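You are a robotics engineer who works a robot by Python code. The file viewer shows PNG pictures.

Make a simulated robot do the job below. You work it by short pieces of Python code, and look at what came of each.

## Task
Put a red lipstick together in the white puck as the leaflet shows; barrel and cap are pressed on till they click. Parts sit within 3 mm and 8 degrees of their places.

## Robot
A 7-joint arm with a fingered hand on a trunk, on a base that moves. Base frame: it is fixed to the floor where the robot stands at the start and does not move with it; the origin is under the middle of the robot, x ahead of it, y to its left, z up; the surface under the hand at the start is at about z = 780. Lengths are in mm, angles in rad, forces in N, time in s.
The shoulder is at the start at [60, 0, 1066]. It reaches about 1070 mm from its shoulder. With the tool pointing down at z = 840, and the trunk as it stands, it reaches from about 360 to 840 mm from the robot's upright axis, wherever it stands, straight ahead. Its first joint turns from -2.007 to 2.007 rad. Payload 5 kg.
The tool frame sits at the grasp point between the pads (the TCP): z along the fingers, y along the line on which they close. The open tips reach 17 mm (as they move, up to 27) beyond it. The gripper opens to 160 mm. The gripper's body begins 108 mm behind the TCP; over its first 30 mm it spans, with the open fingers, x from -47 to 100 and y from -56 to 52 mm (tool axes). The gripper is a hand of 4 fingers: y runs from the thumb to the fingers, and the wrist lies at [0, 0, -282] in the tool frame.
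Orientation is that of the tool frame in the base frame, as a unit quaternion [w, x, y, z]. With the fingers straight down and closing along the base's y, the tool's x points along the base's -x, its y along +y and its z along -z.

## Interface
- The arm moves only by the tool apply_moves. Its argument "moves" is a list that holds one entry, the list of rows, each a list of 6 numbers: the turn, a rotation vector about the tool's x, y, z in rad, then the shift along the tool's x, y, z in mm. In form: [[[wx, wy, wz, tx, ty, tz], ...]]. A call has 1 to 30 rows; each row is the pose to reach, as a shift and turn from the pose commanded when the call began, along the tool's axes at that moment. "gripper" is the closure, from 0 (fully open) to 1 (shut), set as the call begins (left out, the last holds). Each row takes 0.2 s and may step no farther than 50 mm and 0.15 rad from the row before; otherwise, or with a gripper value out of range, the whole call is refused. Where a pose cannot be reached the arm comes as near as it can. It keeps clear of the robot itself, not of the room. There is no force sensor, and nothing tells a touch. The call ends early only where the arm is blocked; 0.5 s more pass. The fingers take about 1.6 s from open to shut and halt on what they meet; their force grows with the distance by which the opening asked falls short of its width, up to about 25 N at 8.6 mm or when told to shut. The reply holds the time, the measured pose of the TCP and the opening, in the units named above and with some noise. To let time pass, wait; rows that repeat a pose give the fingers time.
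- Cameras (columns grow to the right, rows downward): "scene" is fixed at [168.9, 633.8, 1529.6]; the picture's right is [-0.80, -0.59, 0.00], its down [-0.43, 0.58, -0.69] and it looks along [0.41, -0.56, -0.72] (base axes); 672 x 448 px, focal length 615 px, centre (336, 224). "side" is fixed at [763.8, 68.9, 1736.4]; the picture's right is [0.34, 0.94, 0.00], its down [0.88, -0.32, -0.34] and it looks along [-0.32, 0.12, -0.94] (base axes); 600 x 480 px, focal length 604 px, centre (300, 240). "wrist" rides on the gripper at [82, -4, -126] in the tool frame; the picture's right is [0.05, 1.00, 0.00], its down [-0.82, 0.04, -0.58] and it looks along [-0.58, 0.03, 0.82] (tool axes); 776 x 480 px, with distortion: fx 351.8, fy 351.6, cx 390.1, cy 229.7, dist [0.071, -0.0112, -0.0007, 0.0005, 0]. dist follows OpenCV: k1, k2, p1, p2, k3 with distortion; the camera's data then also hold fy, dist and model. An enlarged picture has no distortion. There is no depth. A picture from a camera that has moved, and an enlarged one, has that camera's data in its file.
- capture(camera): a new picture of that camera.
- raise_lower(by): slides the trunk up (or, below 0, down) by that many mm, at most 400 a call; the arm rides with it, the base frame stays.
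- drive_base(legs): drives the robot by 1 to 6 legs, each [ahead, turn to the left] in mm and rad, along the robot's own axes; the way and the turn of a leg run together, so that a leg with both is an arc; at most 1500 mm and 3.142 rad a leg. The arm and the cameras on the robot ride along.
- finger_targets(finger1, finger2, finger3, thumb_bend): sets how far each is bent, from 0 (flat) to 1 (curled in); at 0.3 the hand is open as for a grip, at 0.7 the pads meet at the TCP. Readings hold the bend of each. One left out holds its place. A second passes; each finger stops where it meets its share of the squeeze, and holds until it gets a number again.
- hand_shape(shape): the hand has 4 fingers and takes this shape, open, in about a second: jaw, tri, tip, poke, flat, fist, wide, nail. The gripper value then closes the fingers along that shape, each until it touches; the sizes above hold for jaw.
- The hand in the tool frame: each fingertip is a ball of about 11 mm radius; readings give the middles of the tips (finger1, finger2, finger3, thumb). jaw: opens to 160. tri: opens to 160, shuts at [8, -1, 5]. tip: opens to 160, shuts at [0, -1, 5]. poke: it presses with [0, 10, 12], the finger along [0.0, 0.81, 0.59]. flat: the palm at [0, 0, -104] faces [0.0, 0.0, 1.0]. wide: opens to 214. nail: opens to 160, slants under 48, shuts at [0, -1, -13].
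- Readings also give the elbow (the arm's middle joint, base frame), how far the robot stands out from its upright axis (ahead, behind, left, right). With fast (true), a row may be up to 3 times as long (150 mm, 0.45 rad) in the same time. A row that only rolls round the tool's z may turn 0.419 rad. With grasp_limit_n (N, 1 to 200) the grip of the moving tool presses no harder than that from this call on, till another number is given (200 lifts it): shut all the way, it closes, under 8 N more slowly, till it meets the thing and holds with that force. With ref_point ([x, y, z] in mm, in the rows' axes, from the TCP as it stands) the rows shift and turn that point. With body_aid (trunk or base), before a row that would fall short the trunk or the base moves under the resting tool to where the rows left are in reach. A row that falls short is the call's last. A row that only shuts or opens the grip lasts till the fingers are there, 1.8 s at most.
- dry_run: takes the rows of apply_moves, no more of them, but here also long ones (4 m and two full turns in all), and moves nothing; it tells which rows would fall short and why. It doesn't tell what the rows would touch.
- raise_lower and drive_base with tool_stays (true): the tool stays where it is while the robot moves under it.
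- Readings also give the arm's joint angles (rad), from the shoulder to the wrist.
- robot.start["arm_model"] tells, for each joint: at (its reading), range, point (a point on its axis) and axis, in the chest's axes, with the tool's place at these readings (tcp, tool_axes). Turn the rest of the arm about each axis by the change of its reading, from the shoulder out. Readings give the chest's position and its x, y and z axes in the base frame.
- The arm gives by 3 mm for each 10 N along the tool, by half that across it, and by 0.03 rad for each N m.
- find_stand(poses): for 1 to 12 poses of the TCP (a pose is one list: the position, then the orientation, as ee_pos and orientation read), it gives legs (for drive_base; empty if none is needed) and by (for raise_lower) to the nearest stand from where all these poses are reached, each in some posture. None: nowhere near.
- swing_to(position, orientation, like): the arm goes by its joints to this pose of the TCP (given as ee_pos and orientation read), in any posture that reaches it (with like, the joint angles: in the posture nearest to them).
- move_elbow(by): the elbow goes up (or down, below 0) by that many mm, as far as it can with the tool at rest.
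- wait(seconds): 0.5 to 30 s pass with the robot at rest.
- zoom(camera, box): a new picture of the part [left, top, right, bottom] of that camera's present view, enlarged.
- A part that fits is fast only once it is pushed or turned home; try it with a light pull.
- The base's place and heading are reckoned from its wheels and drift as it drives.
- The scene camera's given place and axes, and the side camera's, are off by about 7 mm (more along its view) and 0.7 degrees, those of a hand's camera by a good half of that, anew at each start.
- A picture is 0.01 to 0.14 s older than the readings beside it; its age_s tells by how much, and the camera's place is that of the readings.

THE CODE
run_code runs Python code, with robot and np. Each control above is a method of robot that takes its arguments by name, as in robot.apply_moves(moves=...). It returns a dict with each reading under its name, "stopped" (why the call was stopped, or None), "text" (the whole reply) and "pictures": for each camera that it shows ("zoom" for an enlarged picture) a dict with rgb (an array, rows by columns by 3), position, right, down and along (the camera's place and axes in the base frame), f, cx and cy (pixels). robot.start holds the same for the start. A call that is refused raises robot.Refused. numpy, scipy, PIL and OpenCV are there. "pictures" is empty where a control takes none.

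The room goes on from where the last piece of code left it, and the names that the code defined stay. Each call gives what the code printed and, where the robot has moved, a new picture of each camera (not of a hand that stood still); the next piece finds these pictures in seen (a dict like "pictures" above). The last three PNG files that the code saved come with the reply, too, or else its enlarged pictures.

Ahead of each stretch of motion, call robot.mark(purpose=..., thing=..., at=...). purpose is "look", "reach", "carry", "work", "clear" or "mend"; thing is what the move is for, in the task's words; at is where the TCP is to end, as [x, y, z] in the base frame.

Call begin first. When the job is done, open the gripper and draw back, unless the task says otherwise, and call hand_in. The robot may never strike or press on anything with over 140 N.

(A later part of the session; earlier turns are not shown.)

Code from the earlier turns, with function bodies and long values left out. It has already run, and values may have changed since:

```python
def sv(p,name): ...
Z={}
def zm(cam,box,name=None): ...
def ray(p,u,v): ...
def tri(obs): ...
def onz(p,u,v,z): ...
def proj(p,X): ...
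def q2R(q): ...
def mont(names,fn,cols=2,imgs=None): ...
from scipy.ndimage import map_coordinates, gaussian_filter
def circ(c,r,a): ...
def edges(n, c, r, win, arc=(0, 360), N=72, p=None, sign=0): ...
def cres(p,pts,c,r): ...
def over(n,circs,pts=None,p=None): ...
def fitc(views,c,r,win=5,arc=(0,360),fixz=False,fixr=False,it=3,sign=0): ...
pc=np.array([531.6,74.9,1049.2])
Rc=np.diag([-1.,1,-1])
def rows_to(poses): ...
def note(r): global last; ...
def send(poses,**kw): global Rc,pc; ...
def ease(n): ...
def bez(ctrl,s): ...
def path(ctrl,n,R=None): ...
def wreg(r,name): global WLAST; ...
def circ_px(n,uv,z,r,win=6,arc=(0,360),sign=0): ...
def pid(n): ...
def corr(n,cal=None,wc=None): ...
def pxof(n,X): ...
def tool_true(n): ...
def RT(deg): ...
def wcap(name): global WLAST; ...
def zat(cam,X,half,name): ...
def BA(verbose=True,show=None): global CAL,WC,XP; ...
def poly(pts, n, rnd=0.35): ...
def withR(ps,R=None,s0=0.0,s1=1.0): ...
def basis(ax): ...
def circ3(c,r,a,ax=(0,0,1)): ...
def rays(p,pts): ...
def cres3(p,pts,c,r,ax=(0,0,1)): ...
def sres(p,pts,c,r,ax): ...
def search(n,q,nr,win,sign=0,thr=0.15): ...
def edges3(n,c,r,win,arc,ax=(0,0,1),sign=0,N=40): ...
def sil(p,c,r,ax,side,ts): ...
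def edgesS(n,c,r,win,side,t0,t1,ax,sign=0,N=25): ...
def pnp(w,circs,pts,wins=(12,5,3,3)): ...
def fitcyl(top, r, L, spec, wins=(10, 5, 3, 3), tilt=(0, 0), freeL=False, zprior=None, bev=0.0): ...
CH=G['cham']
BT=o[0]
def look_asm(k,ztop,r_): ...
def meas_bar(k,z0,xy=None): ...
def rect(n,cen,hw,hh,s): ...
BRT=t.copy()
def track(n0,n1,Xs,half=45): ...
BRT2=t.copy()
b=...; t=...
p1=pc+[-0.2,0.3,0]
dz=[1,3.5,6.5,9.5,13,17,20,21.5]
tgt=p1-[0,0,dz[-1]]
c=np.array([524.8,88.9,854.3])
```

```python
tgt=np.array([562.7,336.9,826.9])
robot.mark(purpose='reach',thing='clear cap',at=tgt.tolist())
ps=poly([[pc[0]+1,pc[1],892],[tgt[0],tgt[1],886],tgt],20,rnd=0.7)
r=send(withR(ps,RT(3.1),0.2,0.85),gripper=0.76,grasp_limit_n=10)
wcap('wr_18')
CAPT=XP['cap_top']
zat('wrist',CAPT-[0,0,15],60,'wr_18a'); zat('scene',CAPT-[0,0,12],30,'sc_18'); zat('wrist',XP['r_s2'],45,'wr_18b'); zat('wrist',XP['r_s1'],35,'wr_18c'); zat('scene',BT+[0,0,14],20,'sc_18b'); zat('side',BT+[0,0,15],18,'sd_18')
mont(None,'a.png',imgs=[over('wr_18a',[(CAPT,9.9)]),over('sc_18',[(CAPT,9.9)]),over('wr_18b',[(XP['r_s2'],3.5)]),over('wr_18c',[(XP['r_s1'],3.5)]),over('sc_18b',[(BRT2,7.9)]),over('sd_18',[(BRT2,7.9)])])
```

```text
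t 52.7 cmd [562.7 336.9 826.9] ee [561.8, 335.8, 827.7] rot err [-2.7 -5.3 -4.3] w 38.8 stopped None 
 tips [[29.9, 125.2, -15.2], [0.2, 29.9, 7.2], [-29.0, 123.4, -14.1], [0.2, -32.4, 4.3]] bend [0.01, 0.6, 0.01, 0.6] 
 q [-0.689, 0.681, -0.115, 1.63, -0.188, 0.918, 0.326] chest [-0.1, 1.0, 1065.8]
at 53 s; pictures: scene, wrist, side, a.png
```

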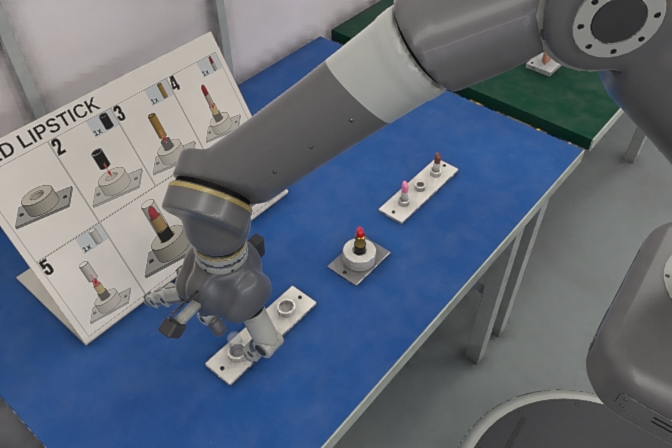

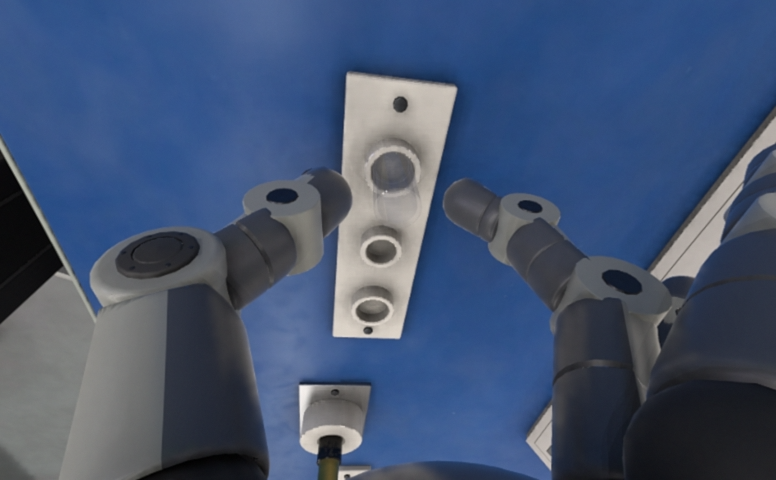

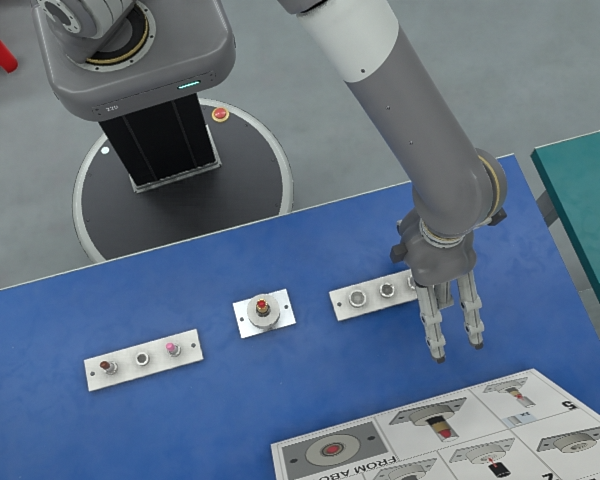

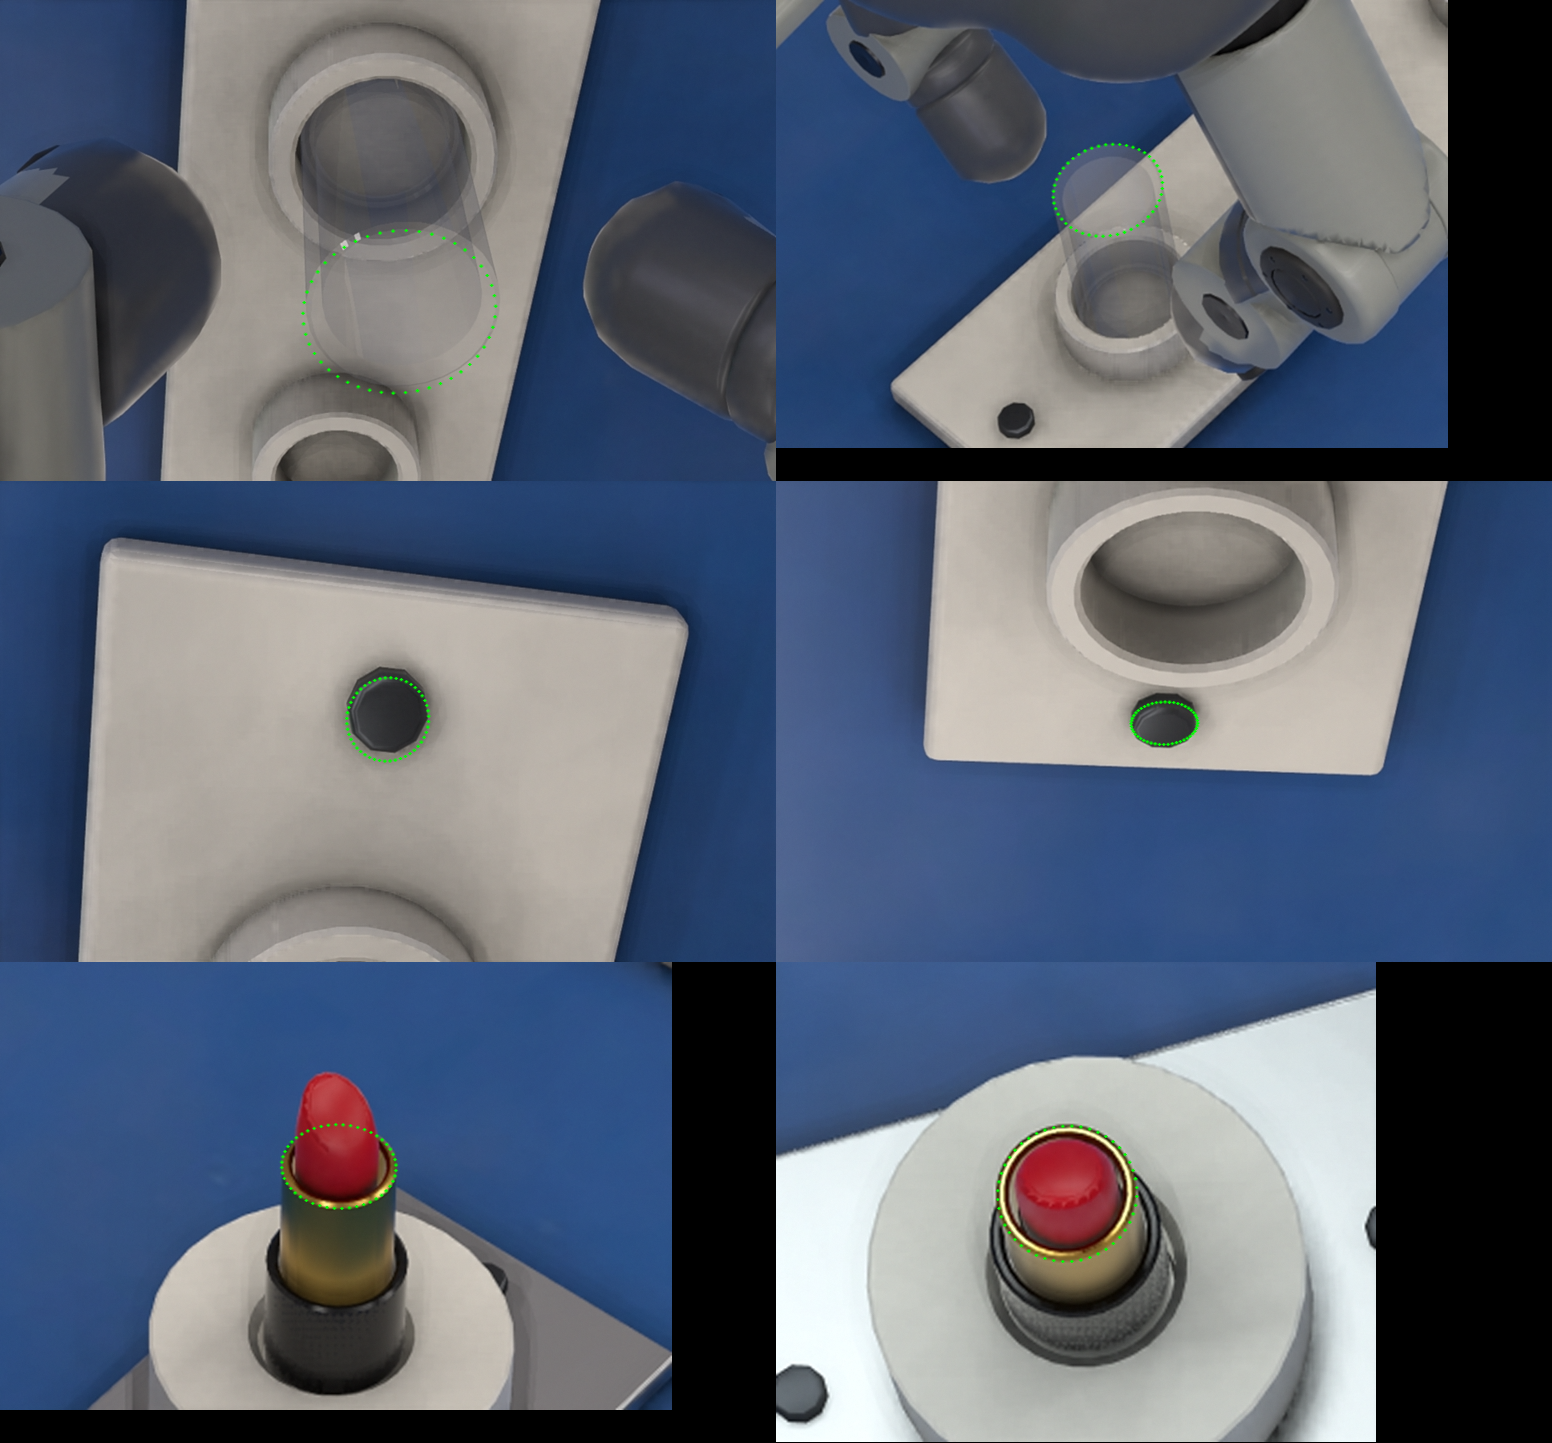

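```python
pt,Rt=pnp('wr_18',[('wr_18a',CAPT,9.9,(90,270),0)],[('wr_18b','r_s2',388,230,1.5),('wr_18c','r_s1',388,241,1.5),('wr_18c','r_c1',606,294,3),('wr_18c','r_c2',148,278,3)],wins=(0,3,3))
print('cap top in tool',Rt.T@(CAPT-pt),'at grip',Rt.T@(CAPT-[0,0,7.5]-pt))
o=fitc(['sd_18'],BRT2,7.9,win=3,arc=(90,270),fixz=True,sign=1); print(o)
o=fitc(['sd_18','sc_18b'],[524.8,88.7,822.1],9.9,win=3,arc=(60,110),sign=1,fixz=True); print('base top',o)
```

```text
pnp wr_18 [-0.25 -1.05 -0.62] [ 0.65 -1.37  0.18] circ res [(25, 0.025)] pts [[0.9, -0.6], [0.0, 1.0], [0.6, -1.9], [0.6, -2.7]]
  tool [562.92 335.71 826.91] off [ 0.22 -1.19  0.01] rot [-2.27 -3.8  -5.  ]
cap top in tool [ 0.57 -0.11 -2.53] at grip [ 0.59 -0.54  4.96]
(array([524.66,  88.78, 841.6 ]), np.float64(7.9762466688995755), 0.014550385536651778, [72])
base top (array([524.51,  88.78, 822.1 ]), np.float64(9.864219338947983), 0.02178065963022746, [72, 72])
at 53 s; pictures: none, as the robot has not moved
```

```python
tgt=pc+[0.0,0.8,0.0]
robot.mark(purpose='reach',thing='clear cap',at=tgt.tolist())
r=send([(tgt,Rc)]*5,gripper=1.0,grasp_limit_n=10)
wcap('wr_19')
zat('wrist',CAPT-[0,0,15],60,'wr_19a'); zat('scene',CAPT-[0,0,12],24,'sc_19'); zat('wrist',XP['r_s2'],45,'wr_19b'); zat('wrist',XP['r_s1'],35,'wr_19c')
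tr=track('wr_18b','wr_19b',[XP['r_s2']],60)+track('wr_18c','wr_19c',[XP['r_s1']],50)
pt,Rt=pnp('wr_19',[],[('wr_19b','r_s2',*tr[0][0],1),('wr_19c','r_s1',*tr[1][0],1)],wins=(0,))
mont(None,'a.png',imgs=[over('wr_19a',[(CAPT,9.9)]),over('sc_19',[(CAPT,9.9)])])
```

```text
t 55.4 cmd [562.7 337.7 826.9] ee [561.7, 337.4, 826.4] rot err [ 0.1 -5.3 -4.2] w 16.7 stopped None 
 tips [[30.4, 99.0, 2.8], [0.2, 15.9, 5.9], [-29.7, 103.6, 0.5], [-0.2, -22.3, 3.9]] bend [0.23, 0.68, 0.18, 0.65] 
 q [-0.691, 0.681, -0.115, 1.63, -0.188, 0.916, 0.328] chest [-0.1, 0.9, 1065.8]
pnp wr_19 [-0.01 -0.64 -0.04] [ 0.03 -0.01 -2.19] circ res [] pts [[0.2, 0.1], [-0.3, -0.1]]
  tool [562.48 336.84 826.64] off [-0.22 -0.86 -0.26] rot [-1.34 -6.09 -4.85]
at 55 s; pictures: scene, wrist, side, a.png
```

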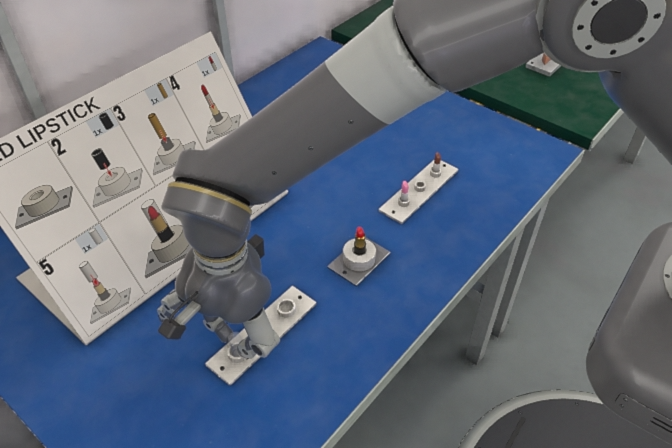

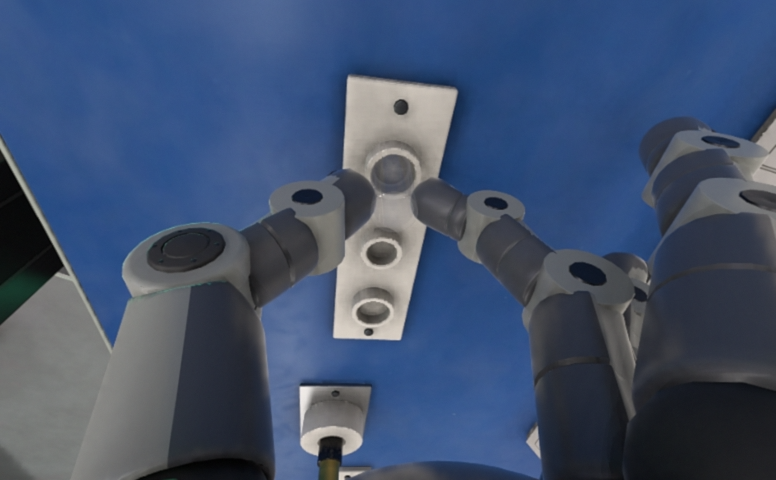

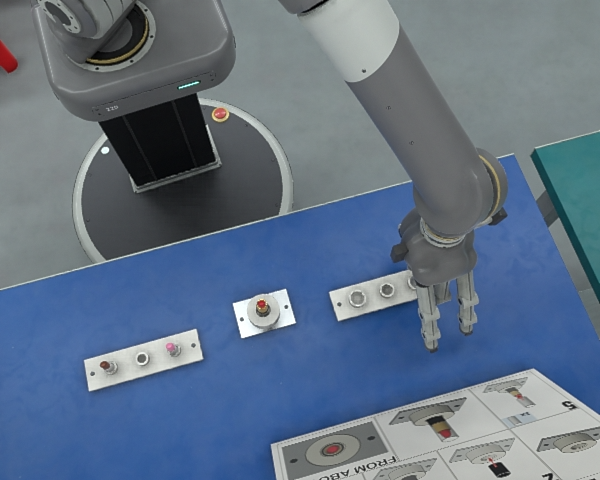

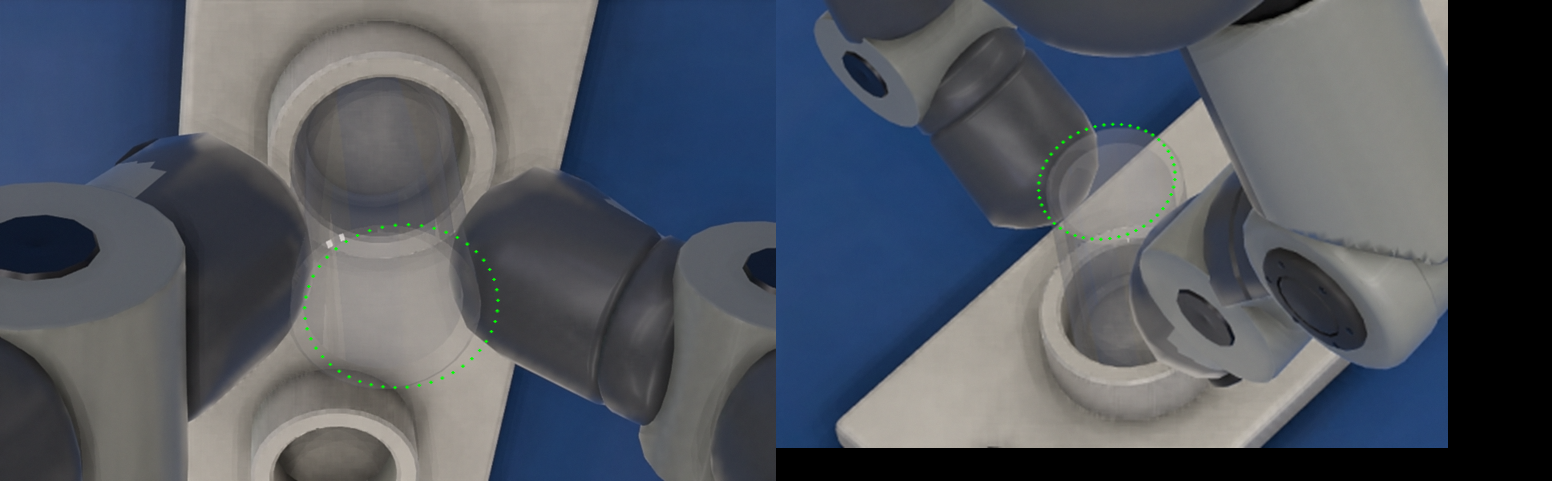

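```python
tgt=pc+[524.7-561.4,88.8-336.3-1.2,72.0]
ps=poly([pc+[0,0,70],[tgt[0],tgt[1],pc[2]+92],tgt],21,rnd=0.6)
print(np.array(ps)[-7:])
robot.mark(purpose='carry',thing='clear cap',at=tgt.tolist())
r=send(withR(ps,RT(2.6),0.3,0.8))
wcap('wr_20')
zat('wrist',BRT+[0,0,14],32,'wr_20a');zat('wrist',BRT+[0,0,50],38,'wr_20b');zat('wrist',CH[0],36,'wr_20c');zat('scene',BRT+[0,0,33],22,'sc_20')
def enh(n,g=2.0):
    im=np.asarray(Z[n]['rgb']).astype(float); m=gaussian_filter(im,(25,25,0)); return np.clip(m+g*(im-m),0,255).astype(np.uint8)
mont(None,'a.png',imgs=[enh('wr_20a'),enh('wr_20b'),over('wr_20c',[CH]),enh('sc_20')])
```

```text
[[530.62 120.28 916.13]
 [528.11 103.3  917.63]
 [526.33  91.23 914.86]
 [526.    89.   906.42]
 [526.    89.   901.31]
 [526.    89.   899.22]
 [526.    89.   898.9 ]]
t 60.1 cmd [526.   89.  898.9] ee [528.4, 90.5, 899.8] rot err [ 0.1  0.1 -2.8] w 16.7 stopped None 
 tips [[30.2, 94.4, 4.7], [0.2, 15.9, 5.9], [-30.2, 94.9, 4.9], [-0.2, -22.3, 3.9]] bend [0.27, 0.68, 0.27, 0.65] 
 q [-0.358, 0.305, -0.187, 2.033, -0.166, 0.89, -0.099] chest [0.0, 0.9, 1065.8]
at 60 s; pictures: scene, wrist, side, a.png
```

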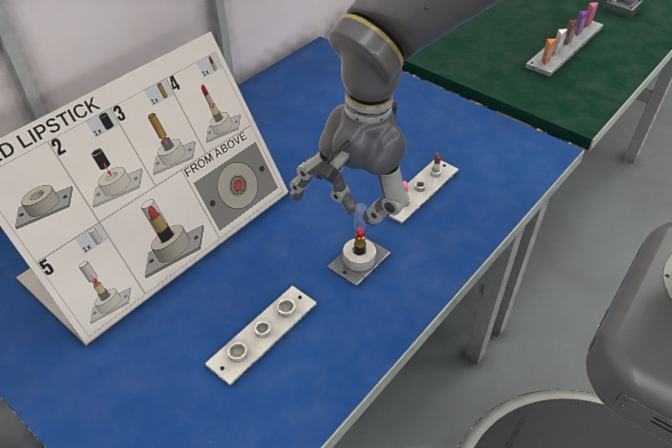

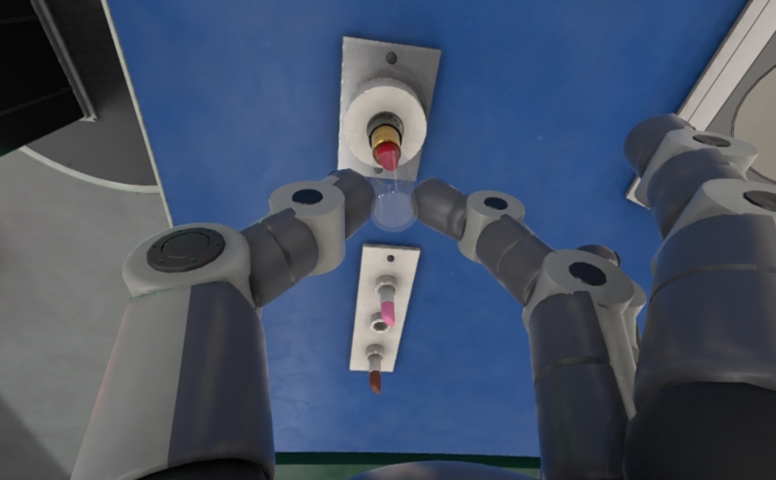

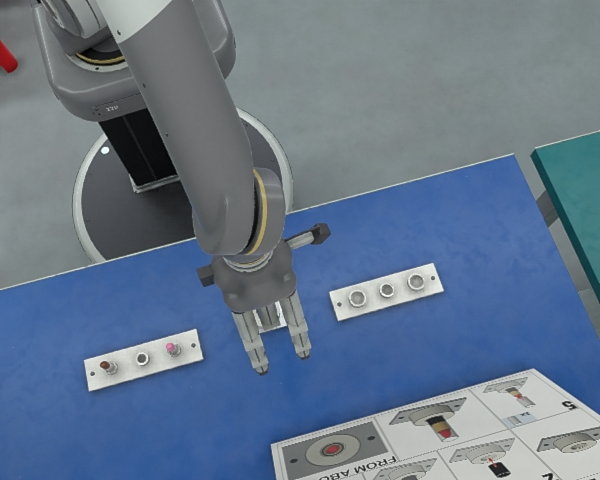

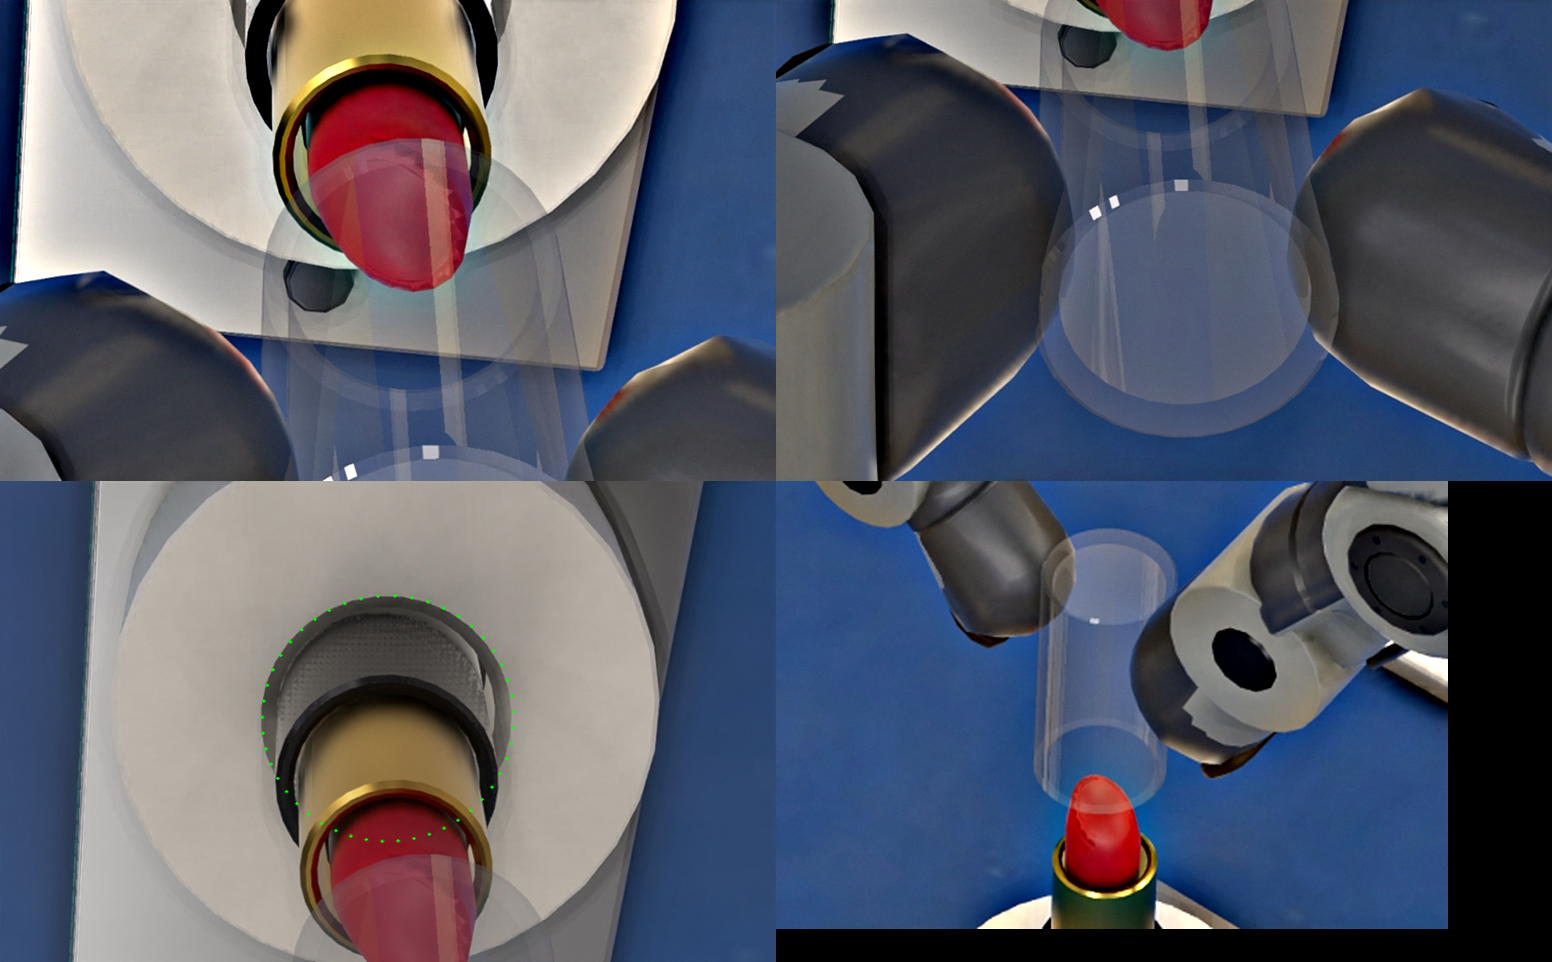

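```python
BRT3=np.array([524.7,88.82,841.6])
zat('scene',BRT+[0,0,16],14,'sc_20b')
pt,Rt=pnp('wr_20',[('wr_20c',CH[0],CH[1],(-95,95),1),('wr_20c',np.array([525.0,88.85,806.5]),25.9,(70,120),0),('wr_20c',np.array([525.0,88.85,806.5]),25.9,(-120,-70),0),('wr_20a',BRT3,7.93,(-100,100),0)],[],wins=(6,4,3,3))
c1=tri([(corr('wr_20b'),413,305),(corr('sc_20'),333,98)]); c2=tri([(corr('wr_20a'),413,275),(corr('sc_20'),324,285)]); print(c1,c2)
spec=[('wr_20b','top',(120,240),0),('wr_20a','bot',(-90,90),0),('wr_20a','sil',(-38,-22),0,1),('wr_20a','sil',(-38,-22),0,-1),('sc_20','top',(110,230),0),('sc_20b','bot',(-85,85),0),('sc_20','sil',(-38,-16),0,-1)]
d=c1[0]-c2[0]
t,ax,b=fitcyl(c1[0],9.9,40.5,spec,wins=(6,4,3,3),freeL=True,tilt=d[:2]/d[2])
print('bottom from barrel top',b-BRT3,'top',t-BRT3)
```

```text
pnp wr_20 [-0.41  0.66  1.88] [-0.13 -2.19 -0.11] circ res [(40, 0.011), (34, -0.021), (40, -0.006), (40, 0.012)] pts []
  tool [527.07  90.11 899.31] off [1.07 1.11 0.41] rot [-2.58 -0.24 -3.3 ]
(array([525.84,  88.82, 900.62]), [0.2, 0.2]) (array([526.04,  89.16, 861.59]), [0.1, 0.1])
cyl top [525.67  88.91 901.69] bottom [526.02  89.24 861.82] tilt deg (x,y) [-0.5  -0.48] L 39.87 [(40, -0.01), (38, 0.02), (21, 0.09), (24, 0.1), (40, -0.0), (39, -0.0), (25, -0.0)]
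bottom from barrel top [ 1.32  0.42 20.22] top [ 0.97  0.09 60.09]
at 60 s; pictures: fit.png
```

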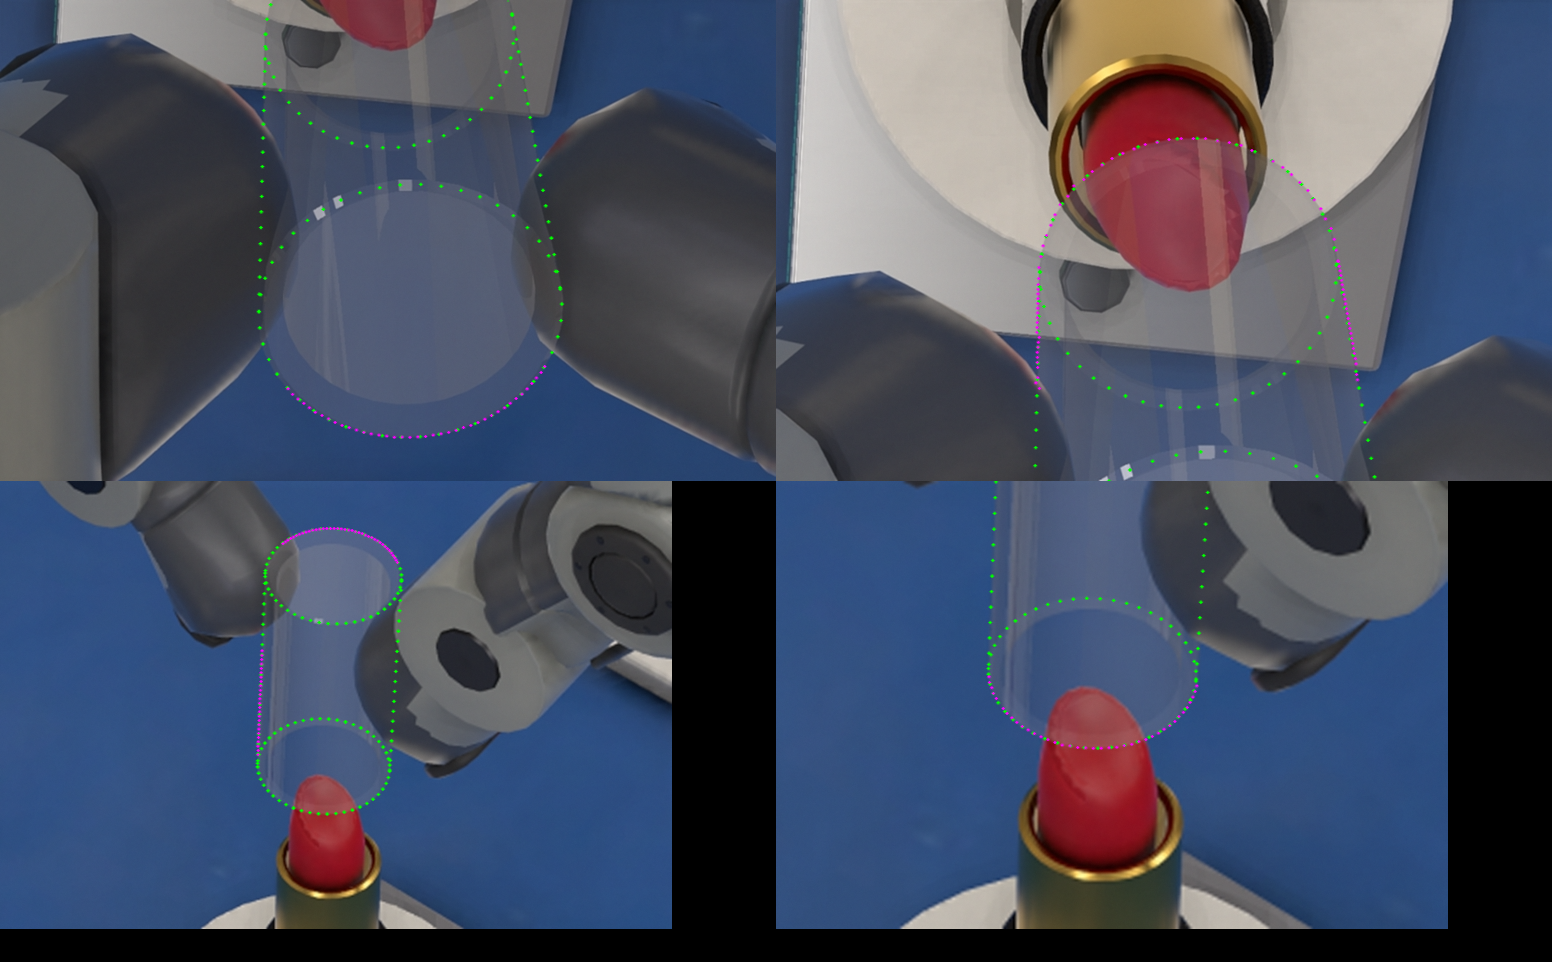

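```python
p1=pc+[-1.3,-0.4,0]
dz=[1,3.5,7.5,12,15,16.5]
tgt=p1-[0,0,dz[-1]]
robot.mark(purpose='carry',thing='clear cap',at=tgt.tolist())
r=send([(p1-[0,0,d],Rc) for d in dz])
def meas_cap(k,t0,tilt=(0,0),bar=True,wins=(8,5,3,3)):
    w='wr_%d'%k; s='sc_%d'%k; t0=np.array(t0,float)
    wcap(w)
    zat('wrist',t0-[0,0,40],34,w+'a');zat('wrist',t0-[0,0,8],40,w+'b');zat('wrist',CH[0],40,w+'c');zat('scene',t0-[0,0,22],22,s);zat('scene',t0-[0,0,38],14,s+'b')
    cs=[(w+'c',CH[0],CH[1],(-95,95),1)]
    pnp(w,cs,[],wins=(18,8))
    pt,Rt=pnp(w,cs+[(w+'c',np.array([525.0,88.85,806.5]),25.9,(60,85),0),(w+'c',np.array([525.0,88.85,806.5]),25.9,(-85,-60),0)],[],wins=(5,3,3))
    spec=[(w+'b','top',(130,230),0),(w+'a','bot',(-70,70),0),(s,'top',(110,230),0),(s+'b','bot',(-85,60),0),(s,'sil',(-36,-16),0,-1)]
    t,ax,b=fitcyl(t0,9.9,39.9,spec,wins=wins,tilt=tilt)
    print('bottom from barrel top',b-BRT3,'top',t-BRT3)
    return t,ax,b
t,ax,b=meas_cap(21,[524.4,88.5,885.2],(-0.008,-0.008))
```

```text
t 61.5 cmd [524.7  88.6 882.4] ee [524.9, 88.2, 882.0] rot err [ 0.1  0.1 -2.8] w 16.7 stopped None 
 tips [[30.2, 94.4, 4.7], [0.2, 15.9, 5.9], [-30.2, 94.9, 4.9], [-0.2, -22.3, 3.9]] bend [0.27, 0.68, 0.27, 0.65] 
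 q [-0.353, 0.326, -0.182, 2.056, -0.143, 0.838, -0.093] chest [-0.1, 0.9, 1065.8]
pnp wr_21 [ 0.71 -0.31  0.27] [-0.32 -0.53  0.18] circ res [(40, -0.001)] pts []
  tool [524.35  88.52 882.17] off [-0.35 -0.08 -0.23] rot [-1.11  1.01 -3.05]
pnp wr_21 [ 0.63 -0.12  0.9 ] [-0.33 -0.6   0.17] circ res [(40, 0.008), (40, -0.014), (36, 0.013)] pts []
  tool [524.28  88.71 882.8 ] off [-0.42  0.11  0.4 ] rot [-1.12  0.94 -3.06]
cyl top [522.81  86.92 884.5 ] bottom [524.47  88.11 844.47] tilt deg (x,y) [-2.37 -1.71] L 40.09 [(40, 0.02), (20, -0.05), (40, 0.01), (25, 0.09), (8, -0.25)]
bottom from barrel top [-0.23 -0.71  2.87] top [-1.89 -1.9  42.9 ]
at 62 s; pictures: scene, wrist, side, fit.png
```

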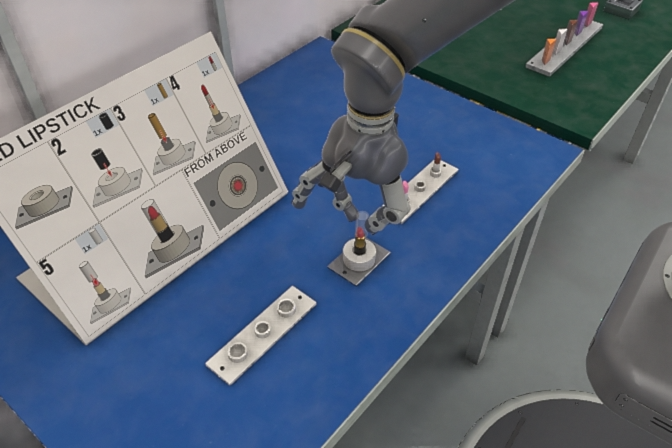

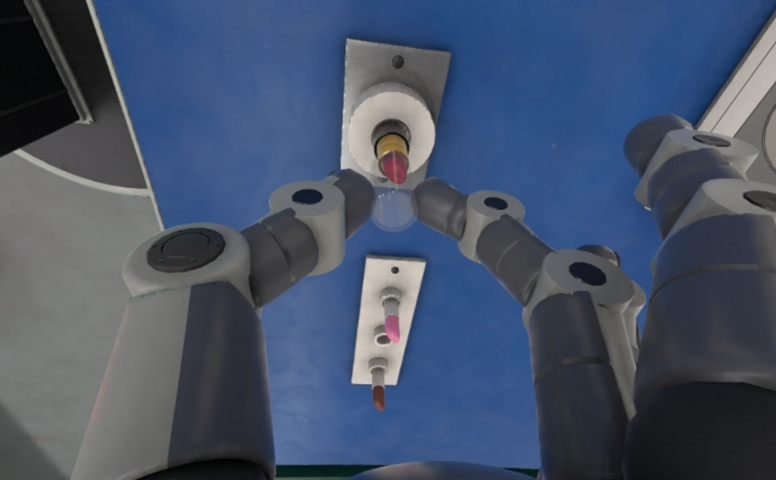

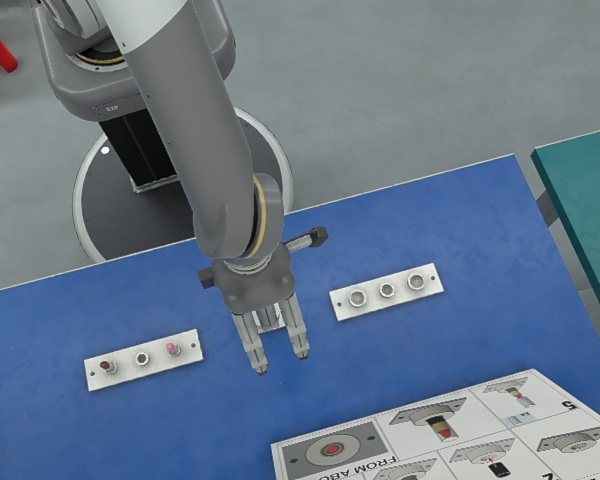

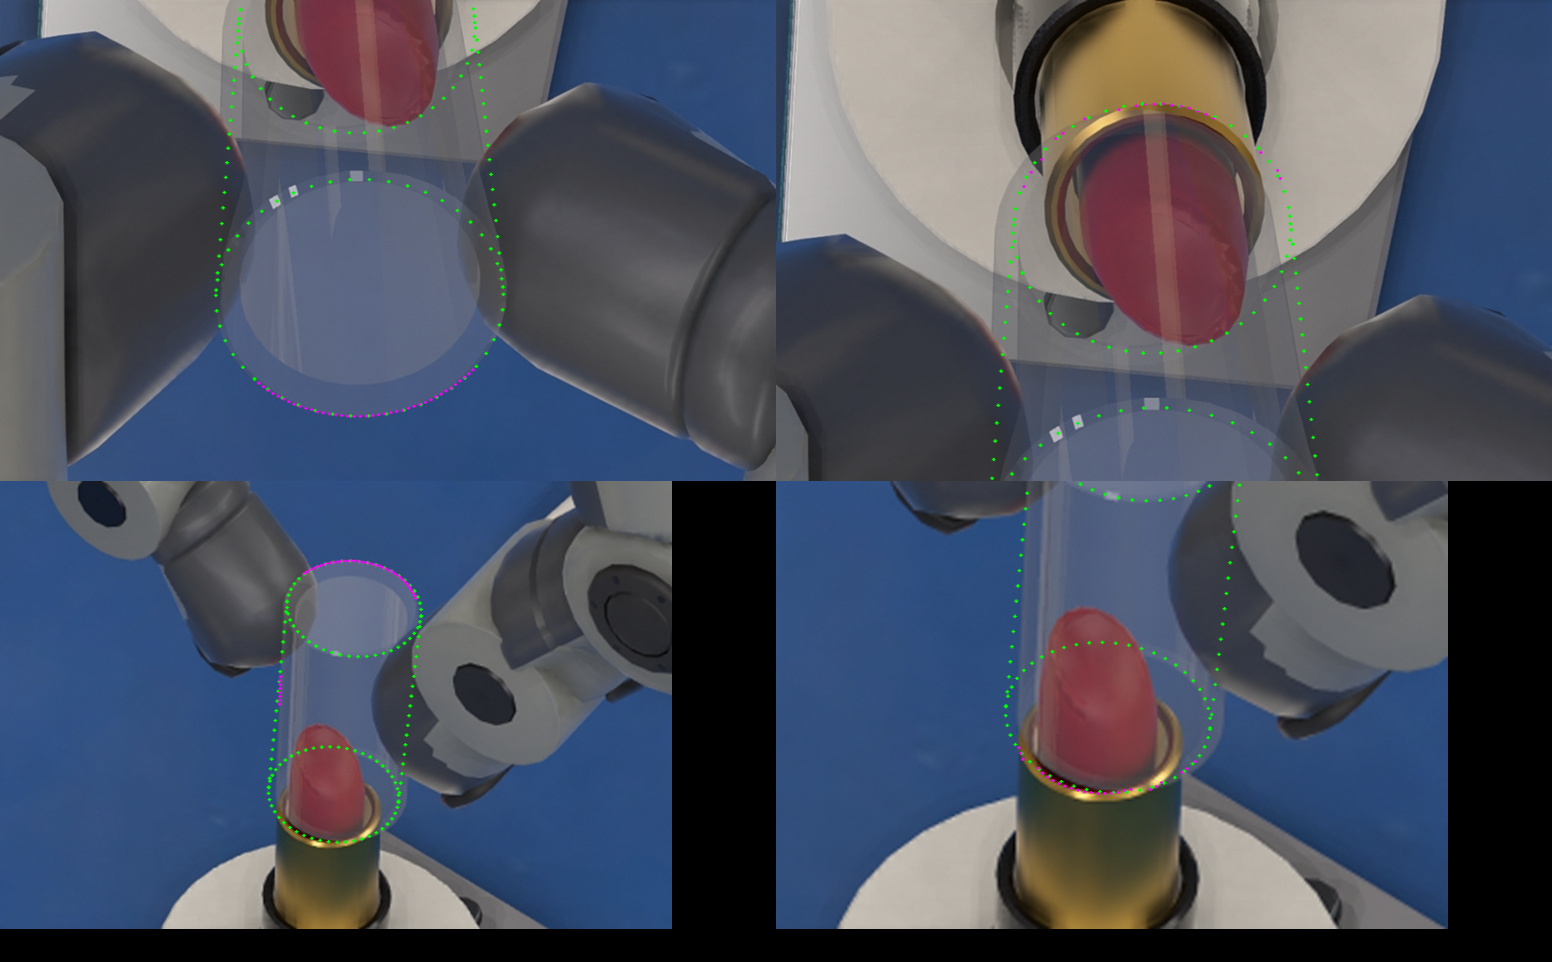

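```python
p20,R20=tool_true('wr_20'); capT=R20.T@(np.array([525.67,88.91,901.69])-p20); capB=R20.T@(np.array([526.02,89.24,861.82])-p20)
p21,R21=tool_true('wr_21'); t0=p21+R21@capT; b0=p21+R21@capB; print('rigid',t0,b0)
w='wr_21'; s='sc_21'
spec=[(w+'b','top',(130,230),0),(w+'a','sil',(-37,-25),0,1),(w+'a','sil',(-37,-25),0,-1),(s,'top',(110,230),0),(s+'b','bot',(40,90),0),(s,'sil',(-34,-16),0,-1)]
d=t0-b0
t,ax,b=fitcyl(t0,9.9,39.9,spec,wins=(5,4,3),tilt=d[:2]/d[2])
print('bottom from barrel top',b-BRT3,'top',t-BRT3)
```

```text
rigid [522.88  87.51 885.18] [523.18  87.9  845.31]
cyl top [522.92  87.46 885.08] bottom [523.11  88.16 845.19] tilt deg (x,y) [-0.27 -1.  ] L 39.89 [(40, 0.06), (23, 0.05), (25, 0.08), (40, -0.06), (35, 0.03), (25, 0.02)]
bottom from barrel top [-1.59 -0.66  3.59] top [-1.78 -1.36 43.48]
at 62 s; pictures: fit.png
```

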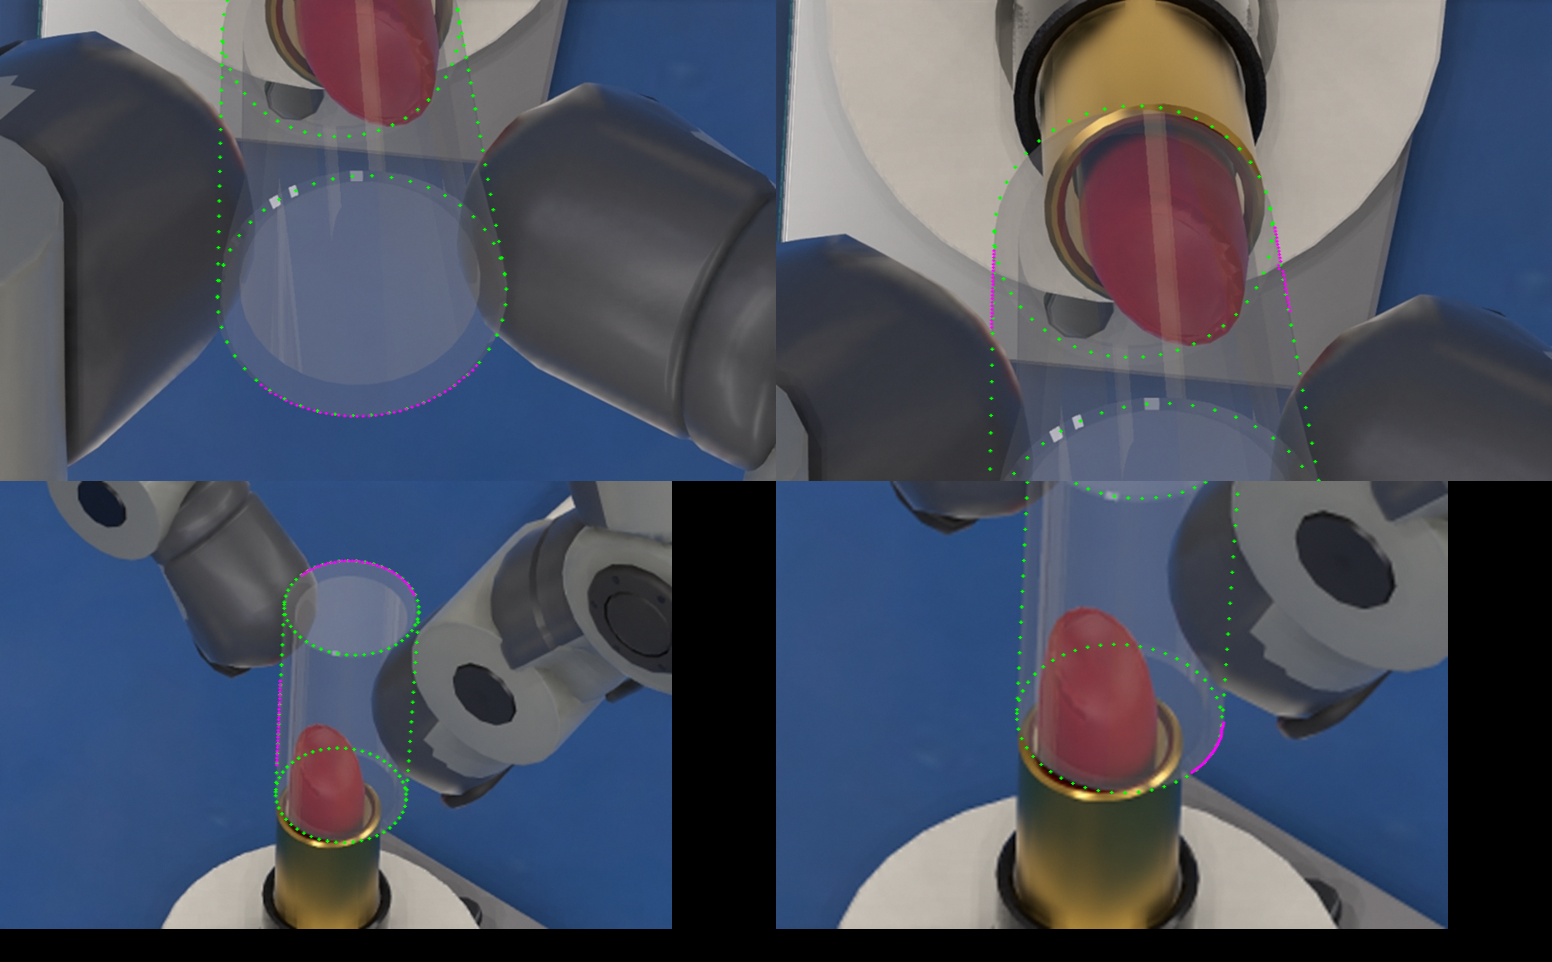

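```python
p1=pc+[1.55,0.85,0]
dz=[0.2,0.8,2,3.5,5.5,8,10]
tgt=p1-[0,0,dz[-1]]
robot.mark(purpose='carry',thing='clear cap',at=tgt.tolist())
r=send([(p1-[0,0,d],Rc) for d in dz])
def meas_cap(k,zexp):
    w='wr_%d'%k; s='sc_%d'%k; t0=np.array([524.6,88.7,zexp])
    wcap(w)
    zat('wrist',t0-[0,0,40],36,w+'a');zat('wrist',t0-[0,0,8],40,w+'b');zat('wrist',CH[0],40,w+'c');zat('scene',t0-[0,0,24],22,s);zat('scene',t0-[0,0,40],14,s+'b')
    cs=[(w+'c',CH[0],CH[1],(-95,95),1)]
    with contextlib.redirect_stdout(io.StringIO()): pnp(w,cs,[],wins=(18,8))
    pt,Rt=pnp(w,cs+[(w+'c',np.array([525.0,88.85,806.5]),25.9,(60,85),0),(w+'c',np.array([525.0,88.85,806.5]),25.9,(-85,-60),0)],[],wins=(5,3,3))
    t0=pt+Rt@capT; b0=pt+Rt@capB; d=t0-b0; print('rigid',t0,b0)
    spec=[(w+'b','top',(140,220),0),(s,'top',(110,230),0),(s,'sil',(-22,-12),0,-1)]
    t,ax,b=fitcyl(t0,9.9,39.9,spec,wins=(12,6,4,3),tilt=d[:2]/d[2])
    print('top',t-BRT3)
    mont(None,'b.png',imgs=[enh(w+'a',1.5),enh(s+'b',1.5)])
    return t,ax,b
import contextlib,io
t,ax,b=meas_cap(22,875)
```

```text
t 63.3 cmd [526.25  89.45 872.4 ] ee [526.0, 88.2, 872.5] rot err [ 0.1  0.1 -2.8] w 16.2 stopped None 
 tips [[30.2, 94.4, 4.7], [0.2, 15.9, 5.9], [-30.2, 94.9, 4.9], [-0.7, -22.3, 3.1]] bend [0.27, 0.67, 0.27, 0.65] 
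 q [-0.349, 0.349, -0.178, 2.054, -0.131, 0.815, -0.089] chest [0.0, 0.9, 1065.8]
pnp wr_22 [ 0.28 -0.16  1.06] [-0.37 -0.93  0.08] circ res [(40, -0.002), (40, 0.005), (37, 0.001)] pts []
  tool [526.69  89.47 872.92] off [0.44 0.02 0.52] rot [-2.    1.73 -2.31]
rigid [525.3   88.27 875.31] [525.58  88.62 835.44]
cyl top [525.94  88.83 875.01] bottom [523.5   85.   835.37] tilt deg (x,y) [3.53 5.53] L 39.90 [(40, -0.01), (40, 0.04), (19, -0.14)]
top [ 1.24  0.01 33.41]
at 63 s; pictures: scene, wrist, side, fit.png, b.png
```

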